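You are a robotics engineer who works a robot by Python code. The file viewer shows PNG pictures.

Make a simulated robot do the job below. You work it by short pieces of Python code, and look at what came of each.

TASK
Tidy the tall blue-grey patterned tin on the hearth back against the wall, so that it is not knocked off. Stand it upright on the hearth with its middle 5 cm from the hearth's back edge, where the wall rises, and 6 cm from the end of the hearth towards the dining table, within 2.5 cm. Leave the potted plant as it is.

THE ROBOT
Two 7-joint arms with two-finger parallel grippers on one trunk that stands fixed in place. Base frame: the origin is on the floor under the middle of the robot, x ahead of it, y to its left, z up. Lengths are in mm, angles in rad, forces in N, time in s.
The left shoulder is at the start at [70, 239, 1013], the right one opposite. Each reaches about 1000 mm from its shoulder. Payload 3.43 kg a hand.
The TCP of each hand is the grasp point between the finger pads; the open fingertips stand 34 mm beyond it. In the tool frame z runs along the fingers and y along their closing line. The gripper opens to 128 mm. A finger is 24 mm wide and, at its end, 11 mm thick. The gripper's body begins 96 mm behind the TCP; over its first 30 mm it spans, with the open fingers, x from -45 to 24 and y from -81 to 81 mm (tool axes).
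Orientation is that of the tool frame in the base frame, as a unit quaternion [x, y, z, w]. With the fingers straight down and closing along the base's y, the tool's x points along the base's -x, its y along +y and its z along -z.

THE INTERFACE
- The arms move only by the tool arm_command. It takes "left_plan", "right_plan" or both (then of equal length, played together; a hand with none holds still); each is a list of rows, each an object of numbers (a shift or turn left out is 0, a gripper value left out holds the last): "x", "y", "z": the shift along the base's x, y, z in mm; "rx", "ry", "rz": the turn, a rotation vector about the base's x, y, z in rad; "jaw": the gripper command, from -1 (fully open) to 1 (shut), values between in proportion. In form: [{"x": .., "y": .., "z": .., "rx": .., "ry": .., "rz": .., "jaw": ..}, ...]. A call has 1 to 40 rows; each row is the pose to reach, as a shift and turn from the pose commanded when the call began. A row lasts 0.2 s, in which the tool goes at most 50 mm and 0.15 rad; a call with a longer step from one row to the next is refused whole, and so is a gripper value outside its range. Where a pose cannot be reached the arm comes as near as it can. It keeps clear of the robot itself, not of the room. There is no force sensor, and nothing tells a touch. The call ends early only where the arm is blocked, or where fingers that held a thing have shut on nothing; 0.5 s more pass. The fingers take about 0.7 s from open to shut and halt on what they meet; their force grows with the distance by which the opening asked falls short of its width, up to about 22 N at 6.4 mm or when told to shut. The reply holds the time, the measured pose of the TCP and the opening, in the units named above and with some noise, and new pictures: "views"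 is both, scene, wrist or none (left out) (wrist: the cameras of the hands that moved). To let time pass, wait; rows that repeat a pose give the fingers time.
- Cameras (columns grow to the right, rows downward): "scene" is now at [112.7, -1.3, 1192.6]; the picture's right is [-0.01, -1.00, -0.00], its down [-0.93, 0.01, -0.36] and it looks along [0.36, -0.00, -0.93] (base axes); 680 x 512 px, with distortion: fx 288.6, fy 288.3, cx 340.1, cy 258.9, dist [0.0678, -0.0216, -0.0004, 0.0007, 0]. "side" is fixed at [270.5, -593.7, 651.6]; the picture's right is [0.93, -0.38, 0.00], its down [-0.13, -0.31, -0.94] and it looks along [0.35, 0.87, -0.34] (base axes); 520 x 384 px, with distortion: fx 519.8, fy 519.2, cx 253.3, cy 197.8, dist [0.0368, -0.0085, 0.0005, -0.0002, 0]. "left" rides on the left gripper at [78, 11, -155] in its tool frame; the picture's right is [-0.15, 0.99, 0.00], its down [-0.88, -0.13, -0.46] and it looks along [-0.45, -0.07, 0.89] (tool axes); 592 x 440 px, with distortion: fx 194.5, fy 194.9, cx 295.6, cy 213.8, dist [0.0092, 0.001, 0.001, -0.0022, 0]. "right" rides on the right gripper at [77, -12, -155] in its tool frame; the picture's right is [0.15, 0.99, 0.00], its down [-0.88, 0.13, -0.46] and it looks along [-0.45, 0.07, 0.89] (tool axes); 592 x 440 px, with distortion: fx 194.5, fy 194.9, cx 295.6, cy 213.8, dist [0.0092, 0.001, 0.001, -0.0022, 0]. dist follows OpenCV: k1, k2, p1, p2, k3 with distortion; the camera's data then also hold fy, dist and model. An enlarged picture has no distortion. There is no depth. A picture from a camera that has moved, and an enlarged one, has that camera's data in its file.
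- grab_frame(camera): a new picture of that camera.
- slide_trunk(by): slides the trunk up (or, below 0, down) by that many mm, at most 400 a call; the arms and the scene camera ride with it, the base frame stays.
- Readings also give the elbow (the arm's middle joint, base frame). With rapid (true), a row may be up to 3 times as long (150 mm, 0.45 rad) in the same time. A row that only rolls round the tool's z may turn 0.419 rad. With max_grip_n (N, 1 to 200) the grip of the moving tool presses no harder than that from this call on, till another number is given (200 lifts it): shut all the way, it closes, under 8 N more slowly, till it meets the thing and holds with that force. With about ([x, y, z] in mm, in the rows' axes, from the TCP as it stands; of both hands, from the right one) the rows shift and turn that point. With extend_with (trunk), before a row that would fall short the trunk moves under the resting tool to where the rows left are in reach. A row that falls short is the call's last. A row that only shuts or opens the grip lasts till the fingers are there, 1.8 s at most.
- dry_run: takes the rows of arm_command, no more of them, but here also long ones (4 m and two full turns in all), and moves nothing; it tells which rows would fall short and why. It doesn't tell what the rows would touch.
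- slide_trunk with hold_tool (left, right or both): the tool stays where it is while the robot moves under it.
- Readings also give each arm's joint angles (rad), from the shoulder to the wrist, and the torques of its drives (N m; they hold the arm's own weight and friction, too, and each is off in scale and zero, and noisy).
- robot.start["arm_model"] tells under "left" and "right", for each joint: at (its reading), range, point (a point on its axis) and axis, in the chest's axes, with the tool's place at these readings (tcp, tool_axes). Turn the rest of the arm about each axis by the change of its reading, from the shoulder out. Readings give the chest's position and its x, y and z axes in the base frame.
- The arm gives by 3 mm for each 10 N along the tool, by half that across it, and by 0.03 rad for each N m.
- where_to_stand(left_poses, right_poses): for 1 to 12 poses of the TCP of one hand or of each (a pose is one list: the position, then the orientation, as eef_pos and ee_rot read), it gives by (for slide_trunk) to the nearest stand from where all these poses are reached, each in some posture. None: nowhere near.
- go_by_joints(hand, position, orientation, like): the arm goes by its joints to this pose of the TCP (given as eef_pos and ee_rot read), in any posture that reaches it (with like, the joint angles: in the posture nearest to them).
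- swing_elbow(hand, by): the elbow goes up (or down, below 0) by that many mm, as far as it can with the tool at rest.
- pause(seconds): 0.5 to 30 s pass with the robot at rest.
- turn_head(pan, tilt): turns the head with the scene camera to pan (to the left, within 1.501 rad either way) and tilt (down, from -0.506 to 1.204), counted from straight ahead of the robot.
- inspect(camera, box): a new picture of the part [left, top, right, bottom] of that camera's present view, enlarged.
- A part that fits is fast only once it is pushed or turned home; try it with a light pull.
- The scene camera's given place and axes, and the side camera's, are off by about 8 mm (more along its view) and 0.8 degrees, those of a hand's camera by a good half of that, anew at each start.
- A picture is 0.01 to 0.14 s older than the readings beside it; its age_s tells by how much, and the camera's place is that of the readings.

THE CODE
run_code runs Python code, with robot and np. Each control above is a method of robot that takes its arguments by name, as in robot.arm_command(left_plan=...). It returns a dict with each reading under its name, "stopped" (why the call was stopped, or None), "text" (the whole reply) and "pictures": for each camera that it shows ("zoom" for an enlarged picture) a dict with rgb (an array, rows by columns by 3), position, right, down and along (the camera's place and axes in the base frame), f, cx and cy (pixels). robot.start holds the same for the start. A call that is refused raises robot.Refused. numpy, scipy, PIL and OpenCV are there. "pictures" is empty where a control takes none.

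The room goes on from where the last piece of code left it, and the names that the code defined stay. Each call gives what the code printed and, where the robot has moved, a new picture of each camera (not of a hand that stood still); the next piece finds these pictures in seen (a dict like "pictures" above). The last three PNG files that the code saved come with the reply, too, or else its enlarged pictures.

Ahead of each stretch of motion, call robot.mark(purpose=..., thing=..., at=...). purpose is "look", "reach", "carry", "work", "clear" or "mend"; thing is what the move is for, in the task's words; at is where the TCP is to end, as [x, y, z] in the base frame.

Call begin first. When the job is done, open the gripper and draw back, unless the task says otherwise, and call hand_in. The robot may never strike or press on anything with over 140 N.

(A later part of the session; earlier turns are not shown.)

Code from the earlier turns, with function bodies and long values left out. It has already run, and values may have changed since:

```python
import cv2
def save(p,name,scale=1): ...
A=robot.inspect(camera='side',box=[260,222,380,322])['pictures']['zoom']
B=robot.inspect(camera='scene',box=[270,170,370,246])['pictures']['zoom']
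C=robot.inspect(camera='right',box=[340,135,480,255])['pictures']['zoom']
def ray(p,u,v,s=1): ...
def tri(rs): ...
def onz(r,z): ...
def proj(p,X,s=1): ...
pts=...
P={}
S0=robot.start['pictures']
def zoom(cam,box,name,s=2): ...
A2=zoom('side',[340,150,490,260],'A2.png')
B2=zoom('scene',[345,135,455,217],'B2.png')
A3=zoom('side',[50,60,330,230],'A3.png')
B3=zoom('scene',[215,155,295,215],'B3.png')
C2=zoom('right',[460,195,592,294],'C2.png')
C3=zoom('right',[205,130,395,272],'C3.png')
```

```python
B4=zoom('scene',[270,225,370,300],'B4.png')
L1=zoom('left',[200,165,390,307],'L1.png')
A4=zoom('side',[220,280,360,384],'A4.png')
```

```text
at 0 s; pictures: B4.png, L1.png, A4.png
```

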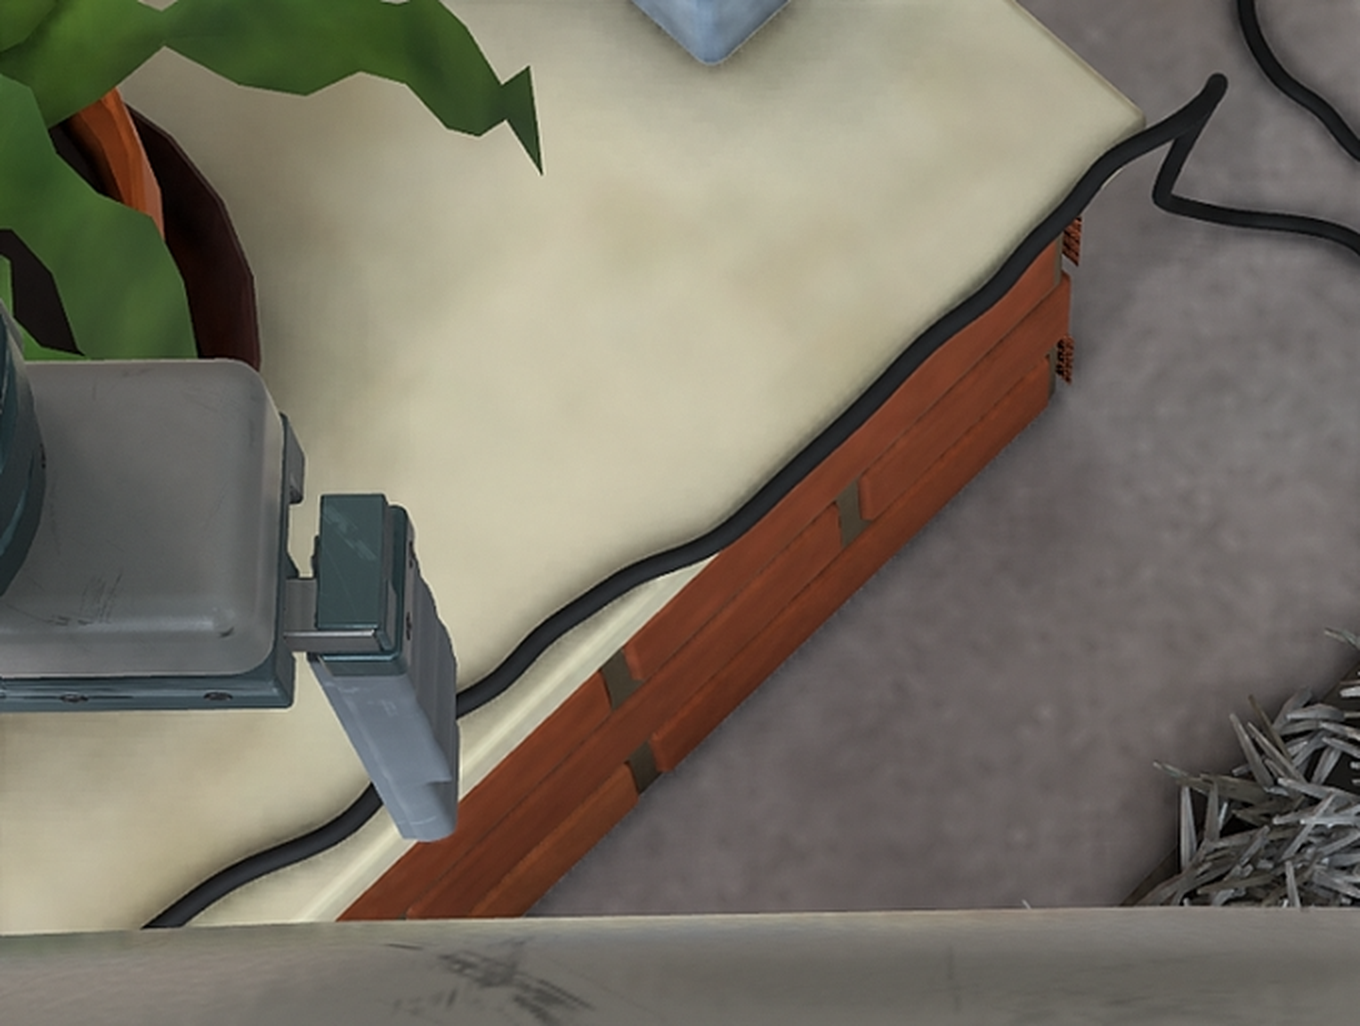

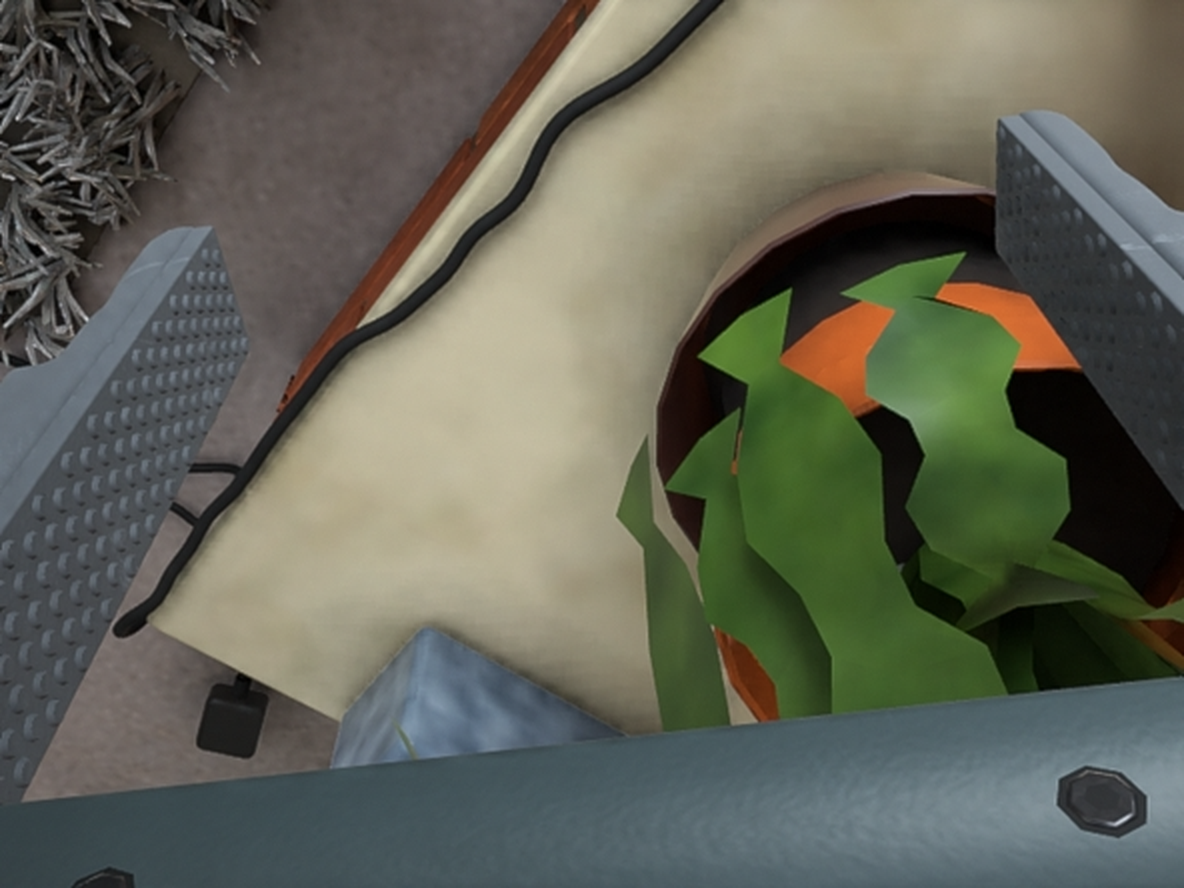

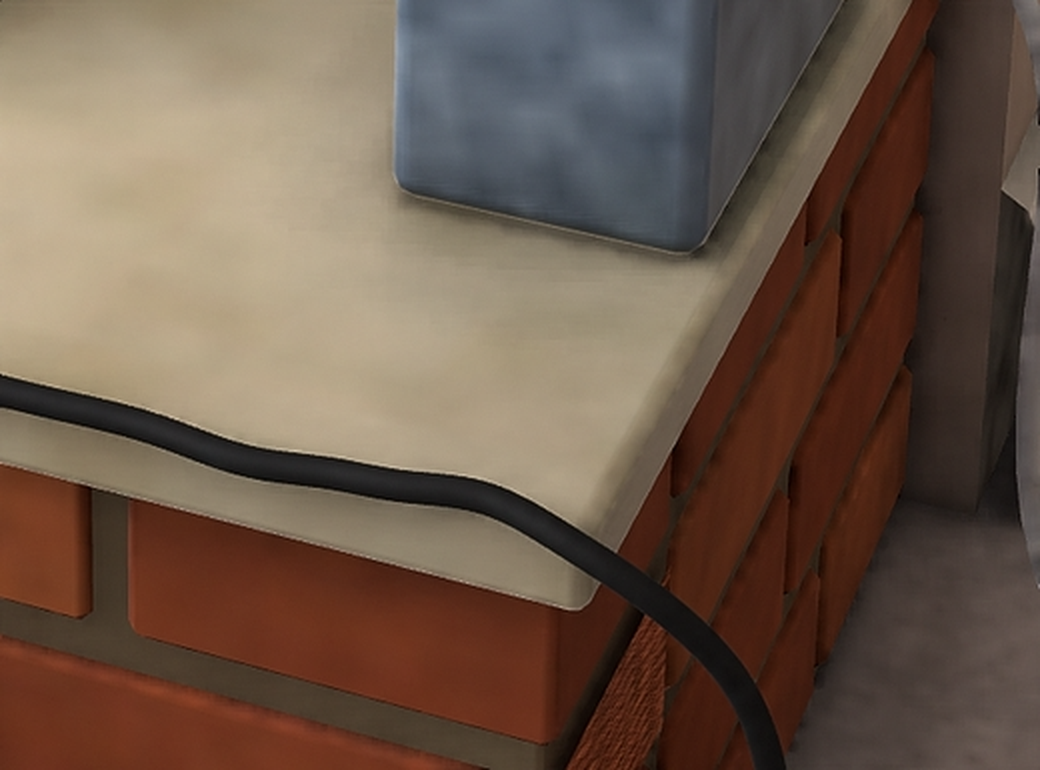

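```python
from scipy.spatial.transform import Rotation as Rot
from scipy.optimize import least_squares
st=robot.start
Rr=Rot.from_quat(st['right_ee_rot']);Rl=Rot.from_quat(st['left_ee_rot'])
def camR(p): return np.stack([p['right'],p['down'],p['along']],1)
def corr(p,c):
    q=dict(p);R0=camR(p);R=R0@Rot.from_rotvec(c[3:]).as_matrix()
    q['position']=p['position']+R0@c[:3];q['right'],q['down'],q['along']=R.T
    return q
obs=[] # name, cam, pic, uv, sigma px
for k,v in pts.items():
    for cam,p,uv in zip(('side','scene','right'),(A,B,C),v): obs.append((k,cam,p,uv,7))
obs+=[('s1','side',A3,(929,567),1.5),('s2','side',A3,(894,562),1.5),('s3','side',A3,(752,543),2),('s4','side',A3,(720,539),1.5),
('s1','scene',B3,(858,431),3),('s2','scene',B3,(789,487),3),('s3','scene',B3,(484,731),3),('s4','scene',B3,(410,790),3),
('s1','right',C2,(403,555),2),('s2','right',C2,(493,517),2),('s3','right',C2,(903,341),2),('s4','right',C2,(1007,297),2),
('stake','side',A3,(502,132),2),('stake','scene',B3,(507,786),4),
('pw','scene',B2,(106,634),4),('pw','right',C3,(716,626),3),('pb','scene',B2,(295,831),4),('pb','right',C3,(631,483),3),('pb','left',L1,(230,728),4),
('HF','scene',B4,(1148,122),8),('HF','right',C,(255,92),8),('HF','left',L1,(145,622),6),('HF','side',A4,(580,555),10),
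('BNL','left',L1,(428,624),6),
('lf1','scene',B4,(542,175),3),('lf1','left',L1,(646,434),3),('lf1','side',A3,(679,624),2),
('lf2','scene',B4,(529,66),3),('lf2','left',L1,(617,514),3),('lf2','side',A3,(719,607),2)]
known=[('r',(1,1),'side',A2,(122,323)),('r',(-1,1),'side',A2,(248,306)),('r',(1,-1),'side',A2,(692,636)),
('r',(1,1),'scene',B2,(508,680)),('r',(1,-1),'scene',B2,(1057,671)),('r',(-1,-1),'scene',B2,(1045,588)),
('r',(1,1),'right',C3,(973,420)),('r',(-1,1),'right',C3,(933,541)),('r',(1,-1),'right',C3,(175,311)),('r',(-1,-1),'right',C3,(176,441)),
('l',(1,-1),'scene',B4,(402,838)),('l',(1,-1),'left',L1,(212,227)),('l',(-1,-1),'left',L1,(248,345)),('l',(1,1),'left',L1,(998,120)),('l',(-1,1),'left',L1,(997,250))]
def tip(h,s):
    if h=='r': return np.array(st['right_eef_pos'])+Rr.apply([12*s[0],64*s[1],34])
    return np.array(st['left_eef_pos'])+Rl.apply([12*s[0],64*s[1],34])
for h,s,cam,p,uv in known: print(h,s,cam,proj(p,tip(h,s),2)[0]-uv)
kn=[(tip(h,s),cam,p,uv,4) for h,s,cam,p,uv in known]
kn.append((np.array(st['left_eef_pos'])+Rl.apply([0,-74,34]),'side',A3,(135,555),3))
cams=['side','scene','right','left']
def BA(obs,kn,show=True):
    names=sorted({o[0] for o in obs})
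    X0=[tri([ray(o[2],*o[3],2) for o in obs if o[0]==n])[0] for n in names]
    def res(x):
        c=dict(zip(cams,x[:24].reshape(4,6)));X=dict(zip(names,x[24:].reshape(-1,3)));r=[]
        for n,cam,p,uv,s in obs: r+=list((proj(corr(p,c[cam]),X[n],2)[0]-uv)/s)
        for Y,cam,p,uv,s in kn: r+=list((proj(corr(p,c[cam]),Y,2)[0]-uv)/s)
        for k in cams:
            f=1 if k in('side','scene') else .6
            r+=list(c[k]/(f*np.array([6,6,10,.01,.01,.01])))
        return np.array(r)
    s=least_squares(res,np.r_[np.zeros(24),np.ravel(X0)],x_scale='jac',loss='soft_l1')
    c=dict(zip(cams,s.x[:24].reshape(4,6)));X=dict(zip(names,s.x[24:].reshape(-1,3)))
    if show:
        for k in c: print(k,c[k][:3],np.degrees(c[k][3:]))
        for k in X: print(k,X[k])
        r=s.fun
        for i,o in enumerate(obs+kn):
            if np.abs(r[2*i:2*i+2]).max()>1.5: print('big',o[0],o[1],r[2*i:2*i+2])
    return c,X
cc,X=BA(obs,kn)
```

```text
r (1, 1) side [ 40.506 -49.648]
r (-1, 1) side [ 43.731 -50.985]
r (1, -1) side [ 43.225 -58.059]
r (1, 1) scene [10.261 88.999]
r (1, -1) scene [ 7.873 93.306]
r (-1, -1) scene [ 7.516 89.458]
r (1, 1) right [-14.121 -11.545]
r (-1, 1) right [-13.899  -7.228]
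r (1, -1) right [ 15.176 -11.655]
r (-1, -1) right [12.942 -5.482]
l (1, -1) scene [ -9.857 101.589]
l (1, -1) left [ -8.083 -28.81 ]
l (-1, -1) left [ -4.458 -21.517]
l (1, 1) left [-22.658 -31.123]
l (-1, 1) left [-20.856 -24.933]
side [ 0.131 -7.772 -4.818] [-0.003  0.457  0.018]
scene [-0.393  2.776 -9.157] [-1.233 -0.006  0.267]
right [ 0.62  -2.531  7.107] [-0.16  -0.177  0.12 ]
left [-1.387 -6.578  2.86 ] [-0.606 -0.288  0.079]
BNL [577.221  59.992 220.079]
BNR [625.994  14.669 216.668]
HB [806.199 183.969 213.048]
HF [561.452 -61.876 215.227]
TFL [682.498 165.114 283.22 ]
TFR [729.802 117.251 283.266]
TNL [578.501  62.217 284.589]
TNR [624.963  13.909 287.001]
lf1 [524.835 103.676 269.093]
lf2 [544.344 105.185 292.945]
pb [ 794.869 -139.332   50.664]
pw [889.828 -71.887  33.954]
s1 [723.329 256.557 324.738]
s2 [709.738 269.778 325.021]
s3 [652.416 327.108 325.169]
s4 [638.964 340.761 325.16 ]
stake [496.46  234.58  560.481]
big TNR side [-1.665  0.179]
big pb scene [ 1.535 -0.257]
big HF scene [1.57  0.177]
big HF left [ 0.741 -1.699]
big lf1 scene [-2.48  -0.521]
big lf1 left [-47.923  50.375]
big lf1 side [ -1.208 115.863]
big lf2 scene [-2.753 -0.341]
big lf2 left [-35.079  52.329]
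big lf2 side [-0.804 94.711]
big [ 583.7 -268.7  469.1] right [ 0.153 -1.579]
big [305.932 236.    434.224] left [-0.26  -1.705]
at 0 s; pictures: none, as the robot has not moved
```

```python
obs=[o for o in obs if not o[0].startswith('lf')]
obs+=[('lf1','scene',B4,(542,175),3),('lf1','side',A3,(578,666),2),('lf2','scene',B4,(529,66),3),('lf2','side',A3,(640,651),2)]
cc,X=BA(obs,kn)
Ac,Bc,Cc=corr(A,cc['side']),corr(B,cc['scene']),corr(C,cc['right'])
A3c=corr(A3,cc['side']);B3c=corr(B3,cc['scene'])
zh=216
print('back edge',[onz(ray(Bc,*uv,2),zh) for uv in [(300,127),(20,360)]],[onz(ray(Cc,*uv,2),zh) for uv in [(705,851),(1183,617)]],[onz(ray(Ac,*uv,2),zh) for uv in [(765,240),(0,110)]])
print('end edge',[onz(ray(Bc,*uv,2),zh) for uv in [(312,128),(442,243),(885,628),(1140,850)]])
print('cable',[onz(ray(Bc,*uv,2),zh+3) for uv in [(315,368),(240,405),(130,525),(0,600)]],[onz(ray(Cc,*uv,2),zh+3) for uv in [(600,741),(650,720),(930,596),(1030,545)]],[onz(ray(Ac,*uv,2),zh+3) for uv in [(660,335),(250,252)]])
for a,b in [((805,610),(1262,846)),((775,458),(752,614))]: print('leaf',tri([ray(A3c,*a,2),ray(B3c,*b,2)]))
for a,b in [((679,624),(441,712)),((719,607),(391,622))]: print('leaf',tri([ray(A3c,*a,2),ray(Bc,*b,2)]))
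```

```text
side [ 1.69  -6.179 -2.939] [0.165 0.35  0.001]
scene [-0.3    1.746 -7.635] [-1.287  0.026  0.297]
right [ 0.319 -2.458  6.785] [-0.144 -0.094  0.08 ]
left [-2.369 -4.764  3.466] [-0.026  0.032 -0.147]
BNL [577.006  60.648 220.268]
BNR [625.059  13.843 218.934]
HB [803.707 182.137 216.13 ]
HF [561.644 -60.247 214.341]
TFL [681.079 163.624 285.45 ]
TFR [728.126 115.923 285.479]
TNL [577.784  61.277 286.352]
TNR [623.95   13.141 288.775]
lf1 [479.409  89.855 369.863]
lf2 [506.61   93.331 370.922]
pb [ 799.871 -138.923   39.781]
pw [885.948 -72.425  39.012]
s1 [721.57  254.597 326.933]
s2 [708.044 267.771 327.214]
s3 [650.969 324.905 327.356]
s4 [637.572 338.495 327.367]
stake [496.183 233.201 561.188]
big TNR side [-1.867  0.188]
big [ 583.7 -268.7  469.1] right [ 0.363 -1.604]
back edge [array([803.323, 183.714, 216.   ]), array([725.138, 261.347, 216.   ])] [array([800.819, 187.741, 216.   ]), array([682.39 , 305.721, 216.   ])] [array([802.643, 184.521, 216.   ]), array([653.78 , 333.254, 216.   ])]
end edge [array([802.917, 180.148, 216.   ]), array([762.632, 140.518, 216.   ]), array([634.313,  12.132, 216.   ]), array([564.617, -57.481, 216.   ])]
cable [array([719.253, 175.416, 219.   ]), array([707.37 , 196.439, 219.   ]), array([668.82 , 225.798, 219.   ]), array([645.452, 261.044, 219.   ])] [array([758.158, 126.096, 219.   ]), array([747.145, 139.977, 219.   ]), array([686.257, 212.567, 219.   ]), array([663.493, 235.591, 219.   ])] [array([747.083, 143.861, 219.   ]), array([675.761, 222.035, 219.   ])]
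leaf (array([609.309, 162.134, 350.259]), [0.6, 0.6])
leaf (array([632.572, 251.272, 396.434]), [0.0, 0.0])
leaf (array([530.961, 114.559, 371.516]), [0.3, 0.3])
leaf (array([554.235, 127.122, 371.761]), [0.2, 0.2])
at 0 s; pictures: none, as the robot has not moved
```

```python
def zoom2(cam,box,name,g=1.0,s=2):
    ps=[robot.inspect(camera=cam,box=box)['pictures']['zoom'] for i in range(3)]
    p=ps[0];im=np.mean([q['rgb'].astype(float) for q in ps],0)
    lo,hi=np.percentile(im,1),np.percentile(im,97)
    p['rgb']=(np.clip((im-lo)/(hi-lo),0,1)**g*255).astype(np.uint8);save(p,name,s);return p
_=zoom2('side',[268,228,348,318],'t1.png',.8)
_=zoom2('scene',[285,183,345,233],'t2.png',.8)
_=zoom2('right',[380,158,470,245],'t3.png',.8)
```

```text
at 0 s; pictures: t1.png, t2.png, t3.png
```

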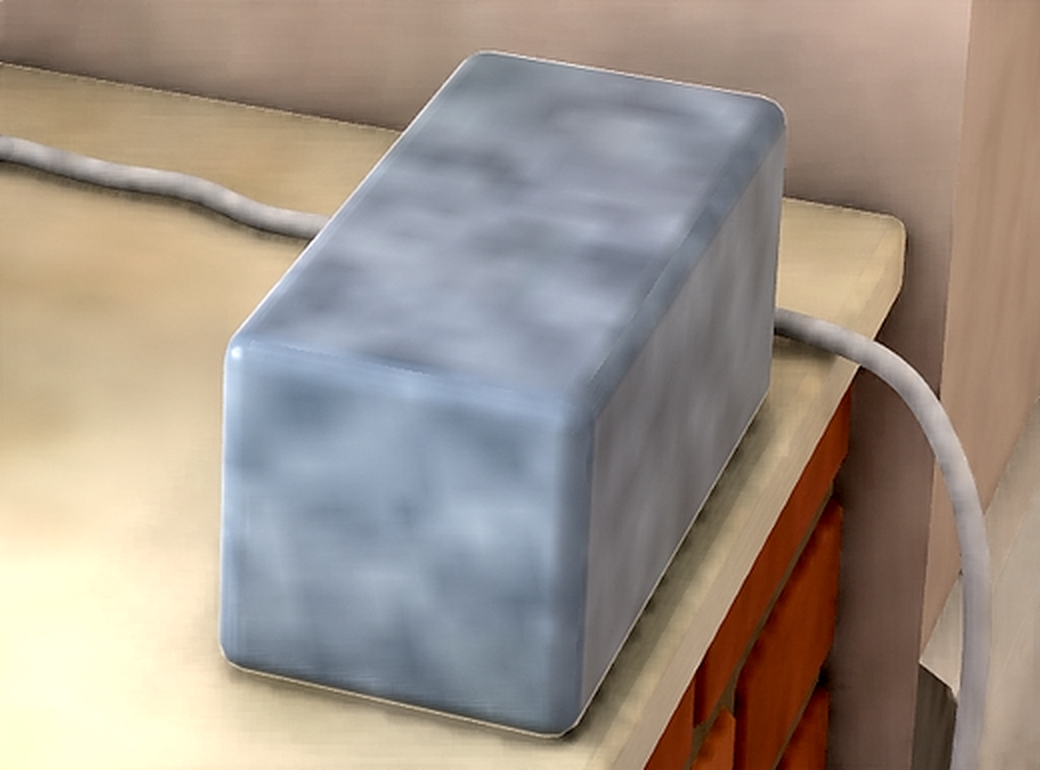

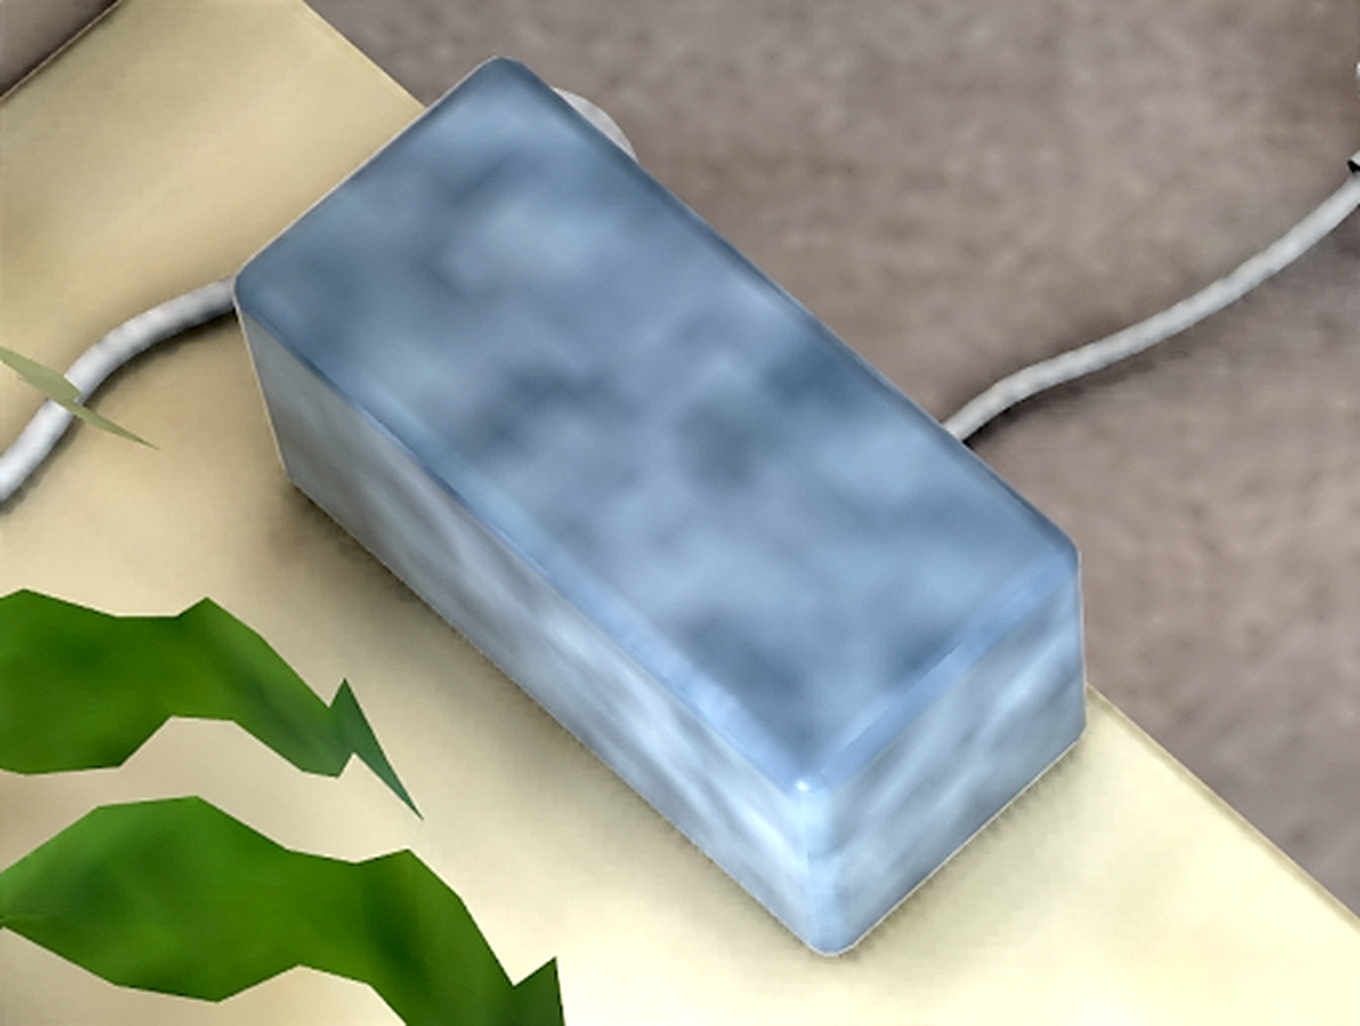

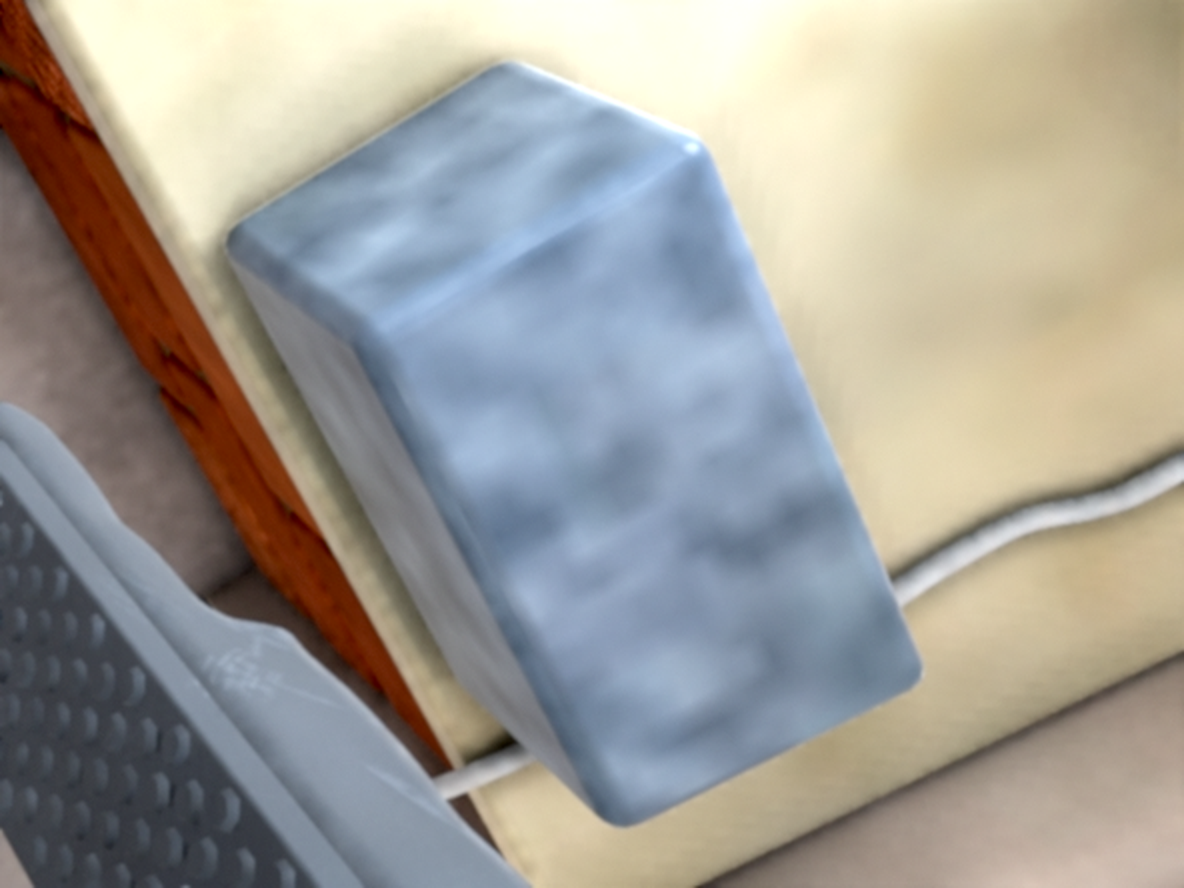

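```python
B5=zoom('scene',[350,0,680,310],'B5.png')
C5=zoom('right',[0,0,300,300],'C5.png')
L2=zoom('left',[280,0,592,300],'L2.png')
```

```text
at 0 s; pictures: B5.png, C5.png, L2.png
```

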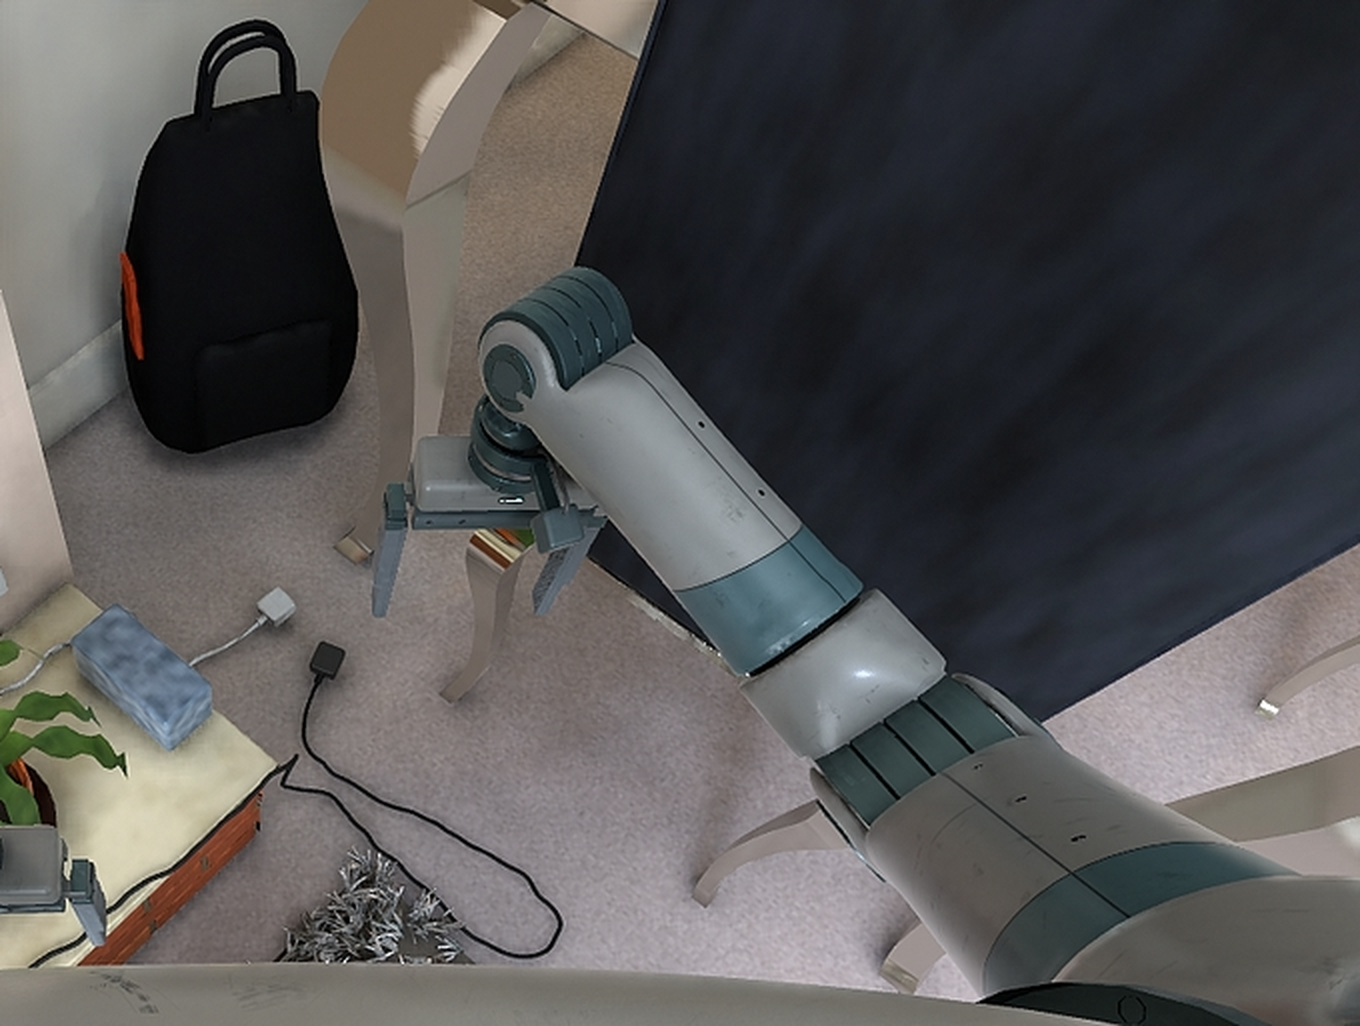

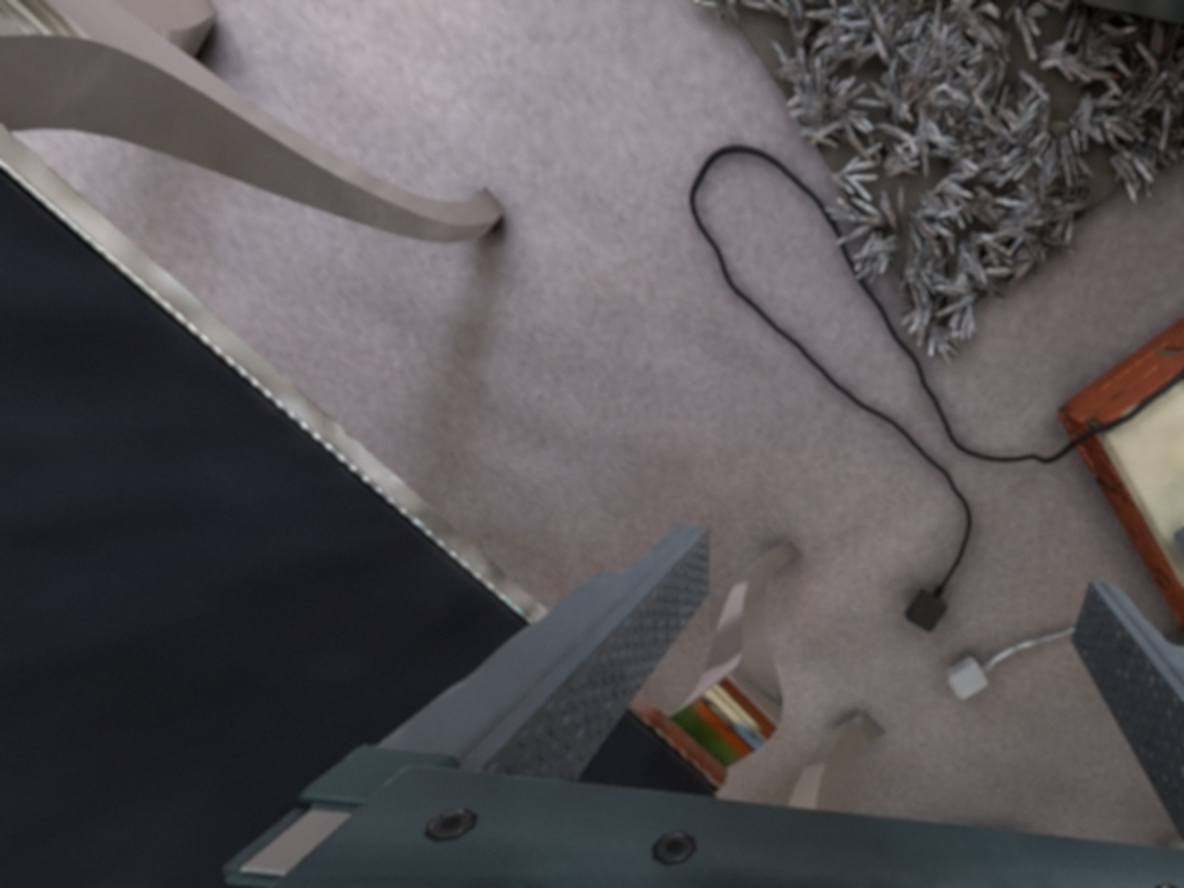

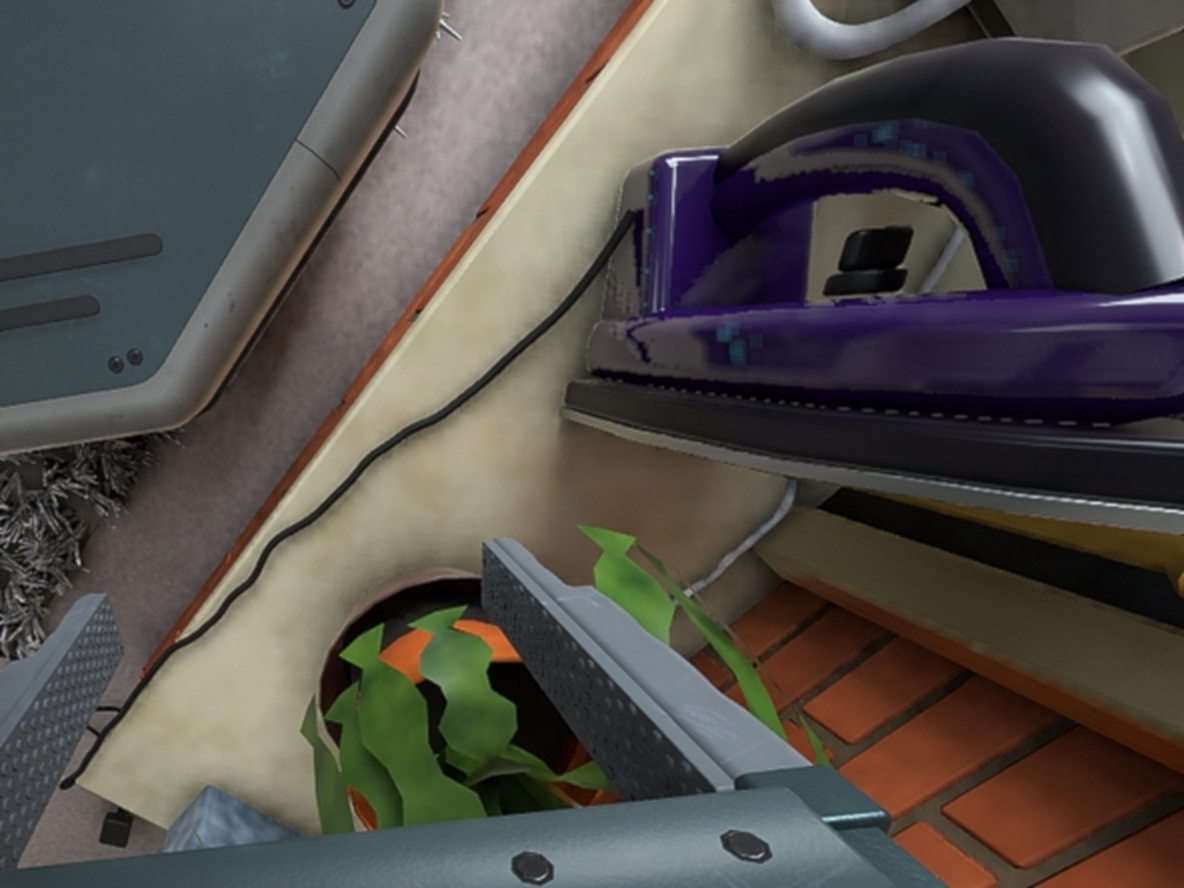

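```python
save(S0['left'],'l.png',2)
L3=zoom('left',[0,180,200,440],'L3.png')
```

```text
at 0 s; pictures: l.png, L3.png
```

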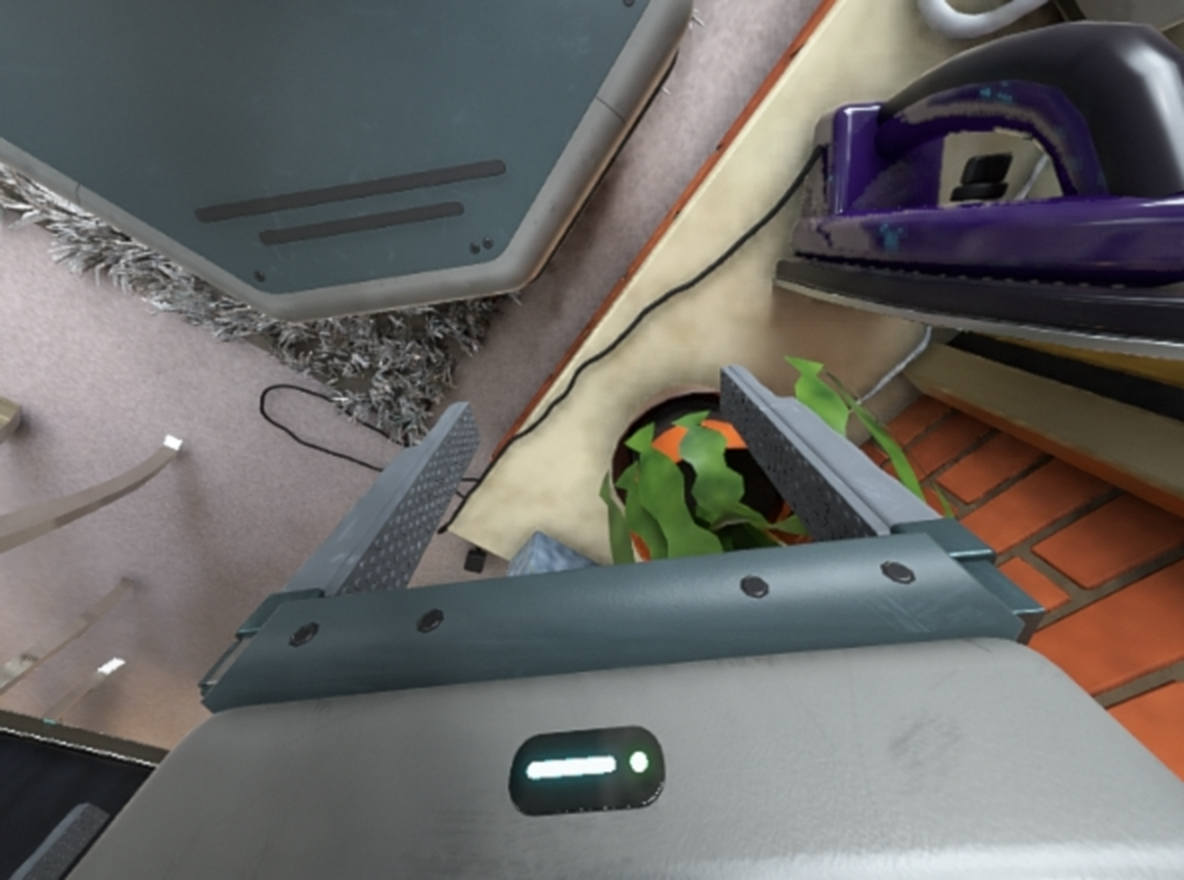

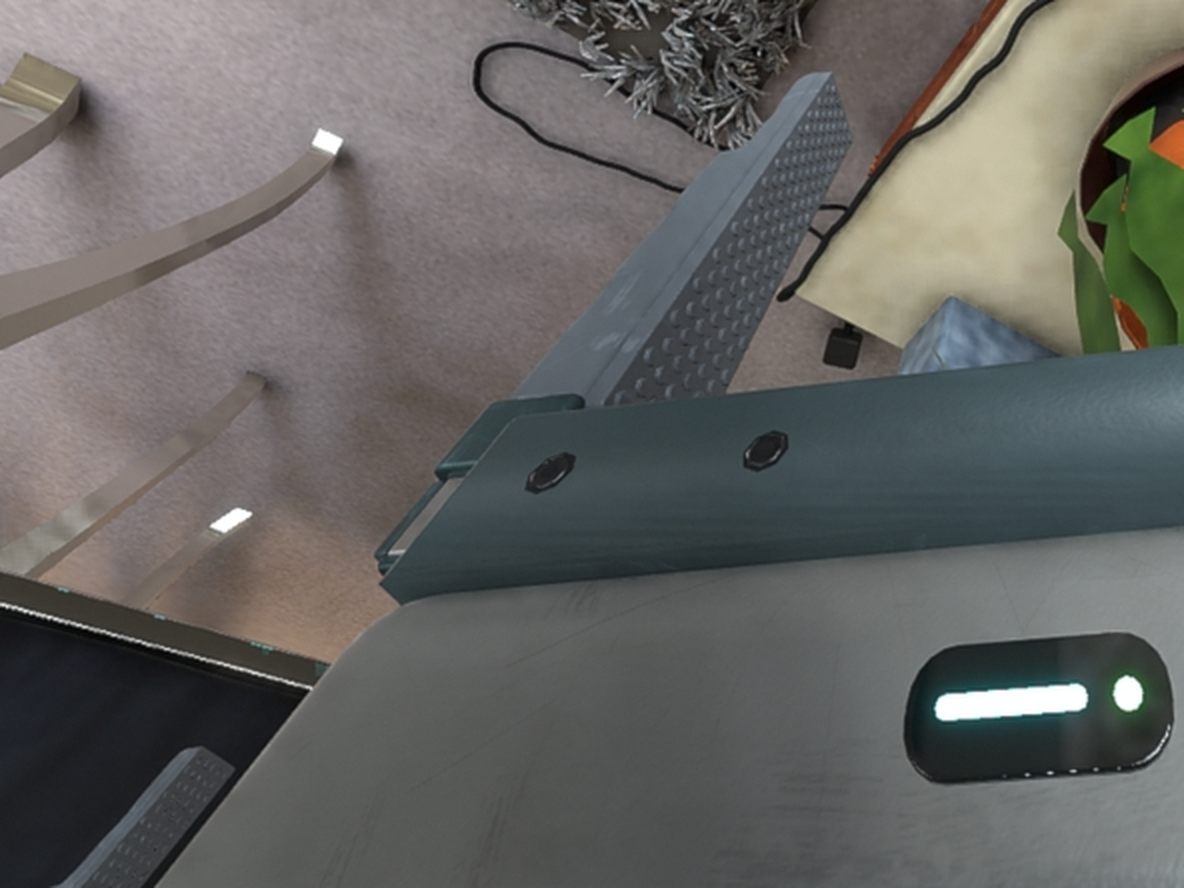

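```python
H=np.array([804,183,0.]);n=np.array([1,1,0])/2**.5;w=np.array([-1,1,0])/2**.5;up=np.array([0,0,1.])
def hz(Xb): Xb=np.asarray(Xb,float)-H; return np.stack([-Xb@n,Xb@w,Xb[...,2]],-1)
def bs(d,e,z): return H-d*n+e*w+z*up
B5c=corr(B5,cc['scene']);C5c=corr(C5,cc['right']);L3c=corr(L3,cc['left']);L2c=corr(L2,cc['left'])
def plane(p,a,b):
    o,d1=ray(p,*a,2);_,d2=ray(p,*b,2);N=np.cross(d1,d2);return o,N/np.linalg.norm(N)
def hit(r,pl): o,d=r;return o+d*((pl[0]-o)@pl[1])/(d@pl[1])
pl=plane(B5c,(592,556),(722,652));pl2=plane(L3c,(0,608),(310,692))
for uv in [(0,168),(530,622),(718,792)]: print('edge',hit(ray(C5c,*uv,2),pl),hz(hit(ray(C5c,*uv,2),pl)),hz(hit(ray(C5c,*uv,2),pl2)))
for uv in [(352,555),(450,697),(703,900),(897,985),(1268,713)]: print('foot',onz(ray(B5c,*uv,2),0),hz(onz(ray(B5c,*uv,2),0)))
for z in (450,):
  for uv in [(660,0),(578,262),(1042,720),(1358,543)]: print('dark',z,hz(onz(ray(B5c,*uv,2),z)))
print('elbow',hz(st['right_elbow']),'tcp',hz(st['right_eef_pos']),'shoulder',hz([70,-239,1013]),'side cam',hz([270.5,-593.7,651.6]))
print('left',hz(st['left_eef_pos']),hz(st['left_elbow']))
Sd=corr(S0['side'],cc['side'])
for uv in [(565,415),(625,175)]: print('iron',onz(ray(L2c,*uv,2),217))
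for uv in [(150,520),(12,526)]: print('iron',onz(ray(Sd,*uv,2),217))
L1c=corr(L1,cc['left'])
for a,b in [((378,677),(791,289)),((441,678),(698,356)),((254,627),(965,253)),((298,642),(841,294)),((578,666),(646,434))]: print('leaf',tri([ray(A3c,*a,2),ray(L1c,*b,2)]))
for a,b in [((207,568),(579,526)),((232,585),(635,540))]: print('leaf',tri([ray(A3c,*a,2),ray(L2c,*b,2)]))
```

```text
edge [ 513.199 -574.77   365.729] [ 741.452 -330.197  365.729] [ 710.702 -300.551  399.981]
edge [ 819.78  -534.634  142.145] [ 496.286 -518.602  142.145] [ 490.031 -298.295  399.665]
edge [ 893.693 -318.405  265.561] [ 291.124 -417.97   265.561] [ 356.787 -303.484  397.415]
foot [ 995.775 -187.445    0.   ] [ 126.339 -397.55     0.   ]
foot [ 761.847 -308.572    0.   ] [ 377.401 -317.788    0.   ]
foot [ 466.823 -603.394    0.   ] [ 794.484 -317.645    0.   ]
foot [ 354.138 -822.668    0.   ] [1029.215 -393.014    0.   ]
foot [  719.936 -1417.271     0.   ] [ 1191.005 -1072.121     0.   ]
dark 450 [  54.611 -942.042  450.   ]
dark 450 [ 239.687 -542.521  450.   ]
dark 450 [ 843.244 -394.65   450.   ]
dark 450 [ 959.743 -757.544  450.   ]
elbow [752.998 -61.872 693.9  ] tcp [ 421.436 -126.855  503.1  ] shoulder [ 817.415  220.617 1013.   ] side cam [ 926.451 -171.968  651.6  ]
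left [351.432 335.876 468.2  ] [567.736 576.928 591.9  ]
iron [308.464 352.661 217.   ]
iron [185.366 376.999 217.   ]
iron [300.542 356.671 217.   ]
iron [182.027 392.635 217.   ]
leaf (array([409.325, 215.269, 318.436]), [16.4, 16.4])
leaf (array([428.717, 186.884, 322.95 ]), [20.1, 20.1])
leaf (array([375.902, 255.407, 342.302]), [0.9, 0.9])
leaf (array([387.232, 224.61 , 342.114]), [4.6, 4.6])
leaf (array([473.372, 167.031, 318.81 ]), [34.9, 34.9])
leaf (array([351.057, 308.282, 350.799]), [13.9, 13.9])
leaf (array([369.04 , 348.889, 327.201]), [11.3, 11.3])
at 0 s; pictures: none, as the robot has not moved
```

```python
for uv,d in [((660,0),357),((578,262),357),((1042,720),815),((1358,543),815)]: print('chair',hz(hit(ray(B5c,*uv,2),(bs(d,0,0),n))))
Lc=corr(S0['left'],cc['left'])
print('base screws',tri([ray(Lc,488,244,2),ray(Sd,72,630,2)]),tri([ray(Lc,474,247,2),ray(Sd,76,637,2)]))
AM=st['arm_model']
def fk(h,q,chest):
    m=AM[h];R=np.eye(3);t=np.zeros(3);ps=[]
    for i in range(7):
        p=np.array(m['point'][i]);a=np.array(m['axis'][i]);ps.append(R@p+t)
        Ri=Rot.from_rotvec(a/np.linalg.norm(a)*(q[i]-m['at'][i])).as_matrix()
        t=R@(p-Ri@p)+t;R=R@Ri
    CA=np.array(st['chest axes']).T
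    return chest+CA@(R@m['tcp']+t),CA@R@np.array(m['tool_axes']).T,chest+np.array(ps)@CA.T
ch0=np.array(st['chest position'])
Rdown=Rot.from_quat([0,1,0,0])
def ori(th,yaw=0,flip=False):
    # th: fingers turned from straight down towards the wall (deg)
    R=Rot.from_euler('z',45+yaw,degrees=True)*Rot.from_euler('y',-th,degrees=True)*Rdown
    return R*Rot.from_euler('z',np.pi) if flip else R
def ik(h,p,R,dz,q0,wq=1.0):
    rg=np.array(AM[h]['range']);q0=np.clip(q0,rg[:,0]+.011,rg[:,1]-.011)
    def r(q):
        a,b,_=fk(h,q,ch0+[0,0,dz]);return np.r_[a-p,300*Rot.from_matrix(b@R.as_matrix().T).as_rotvec(),wq*(q-q0)]
    s=least_squares(r,q0,bounds=(rg[:,0]+.01,rg[:,1]-.01));return s.x,np.linalg.norm(s.fun[:6]),fk(h,s.x,ch0+[0,0,dz])[2]
for th in (0,-10,-20):
    poses=[list(bs(160,40,258))+list(ori(th).as_quat()),list(bs(56,58,303))+list(ori(th+90).as_quat())]
    print(th,'R',robot.where_to_stand(right_poses=poses)['text']);print(th,'L',robot.where_to_stand(left_poses=poses)['text'])
    for h,dz in (('right',-250),('right',-330),('left',-200)):
        q=np.array(st[h+'_joint angles'])
        for P_ in poses:
            q,e,ps=ik(h,np.array(P_[:3]),Rot.from_quat(P_[3:]),dz,q);print('  ',h,dz,q,round(e,1),'elbow',hz(ps[3]).round(),'wrist',hz(ps[5]).round())
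q=np.array(st['left_joint angles'])
for dz in (-50,-100,-150,-200,-250):
    q,e,ps=ik('left',np.array(st['left_eef_pos']),Rdown,dz,q);print(dz,q,round(e,1),ps[3].round(),hz(ps[3]).round())
```

```text
chair [ 357.    -247.138  849.231]
chair [ 357.    -265.016  679.862]
chair [ 815.    -298.08   545.626]
chair [ 815.    -277.828  771.028]
base screws (array([235.102,  96.118, 265.248]), [0.6, 0.6]) (array([236.576,  84.414, 266.   ]), [0.3, 0.3])
0 R by: -400.0
0 L by: -300.0
   right -250 [ 0.935 -0.202 -0.98   0.776  0.646 -1.538  0.009] 0.0 elbow [496.  57. 531.] wrist [160.  40. 494.]
   right -250 [ 0.589 -0.036 -1.001  0.906  0.493  0.259 -0.007] 0.0 elbow [610.  73. 417.] wrist [292.  58. 303.]
   right -330 [ 0.993 -0.157 -0.965  0.971  0.704 -1.718  0.088] 0.0 elbow [497.  31. 469.] wrist [160.  40. 494.]
   right -330 [ 0.543 -0.009 -0.851  1.206  0.507 -0.019 -0.113] 0.0 elbow [629.  71. 327.] wrist [292.  58. 303.]
   left -200 [ 0.589 -0.274  0.08   1.099 -0.274 -1.685  0.841] 0.0 elbow [379. 298. 487.] wrist [160.  40. 494.]
   left -200 [ 0.536 -0.076 -0.817  0.726 -1.271 -1.419  1.962] 0.0 elbow [352. 352. 458.] wrist [292.  58. 303.]
-10 R by: None
-10 L by: -400.0
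   right -250 [ 1.141 -0.391 -1.422  0.238  1.144 -1.426 -0.117] 3.6 elbow [434. 109. 607.] wrist [123.  41. 492.]
   right -250 [ 0.545 -0.039 -0.863  1.059  0.784 -0.079 -0.405] 0.0 elbow [620.  81. 408.] wrist [288.  58. 344.]
   right -330 [ 1.084 -0.292 -0.944  0.637  0.687 -1.759 -0.021] 0.0 elbow [456.  68. 511.] wrist [119.  40. 490.]
   right -330 [ 0.508 -0.057 -0.716  1.306  0.499 -0.34  -0.21 ] 0.0 elbow [624.  91. 322.] wrist [288.  58. 344.]
   left -200 [ 0.672 -0.241  0.153  0.962 -0.157 -1.738  0.815] 0.0 elbow [348. 289. 506.] wrist [119.  40. 490.]
   left -200 [ 0.483 -0.049 -0.715  0.943 -1.153 -1.363  1.755] 0.0 elbow [354. 374. 446.] wrist [288.  58. 344.]
-20 R by: None
-20 L by: -400.0
   right -250 [ 1.158 -0.391 -1.557  0.259  1.26  -1.525 -0.089] 35.2 elbow [433. 109. 609.] wrist [121.  48. 494.]
   right -250 [ 0.547 -0.058 -0.798  1.147  0.462 -0.364 -0.125] 0.0 elbow [614.  84. 410.] wrist [278.  58. 384.]
   right -330 [ 1.267 -0.391 -1.554  0.3    1.33  -1.657 -0.071] 16.7 elbow [423.  99. 568.] wrist [ 99.  43. 486.]
   right -330 [ 0.598 -0.017 -0.817  1.358  0.358 -0.564  0.067] 0.0 elbow [613.  59. 341.] wrist [278.  58. 384.]
   left -200 [ 0.77  -0.194  0.212  0.76  -0.038 -1.756  0.798] 0.0 elbow [310. 282. 532.] wrist [ 79.  40. 480.]
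   left -200 [ 0.454 -0.051 -0.61   1.088 -1.013 -1.334  1.565] 0.0 elbow [359. 381. 441.] wrist [278.  58. 384.]
-50 [-0.24  -0.391  0.04   2.347 -0.417 -1.997 -0.336] 15.6 [  7.  77. 570.] [639. 489. 570.]
-100 [-0.272 -0.391 -0.03   2.448 -0.458 -1.997 -0.33 ] 47.4 [ -6.  75. 523.] [649. 496. 523.]
-150 [-0.278 -0.391 -0.106  2.503 -0.526 -1.997 -0.32 ] 79.8 [ -8.  72. 474.] [652. 496. 474.]
-200 [-0.252 -0.391 -0.187  2.503 -0.621 -1.997 -0.301] 116.9 [  2.  70. 423.] [647. 487. 423.]
-250 [-0.222 -0.391 -0.276  2.503 -0.729 -1.997 -0.286] 155.3 [ 13.  67. 373.] [641. 477. 373.]
at 0 s; pictures: scene, side
```

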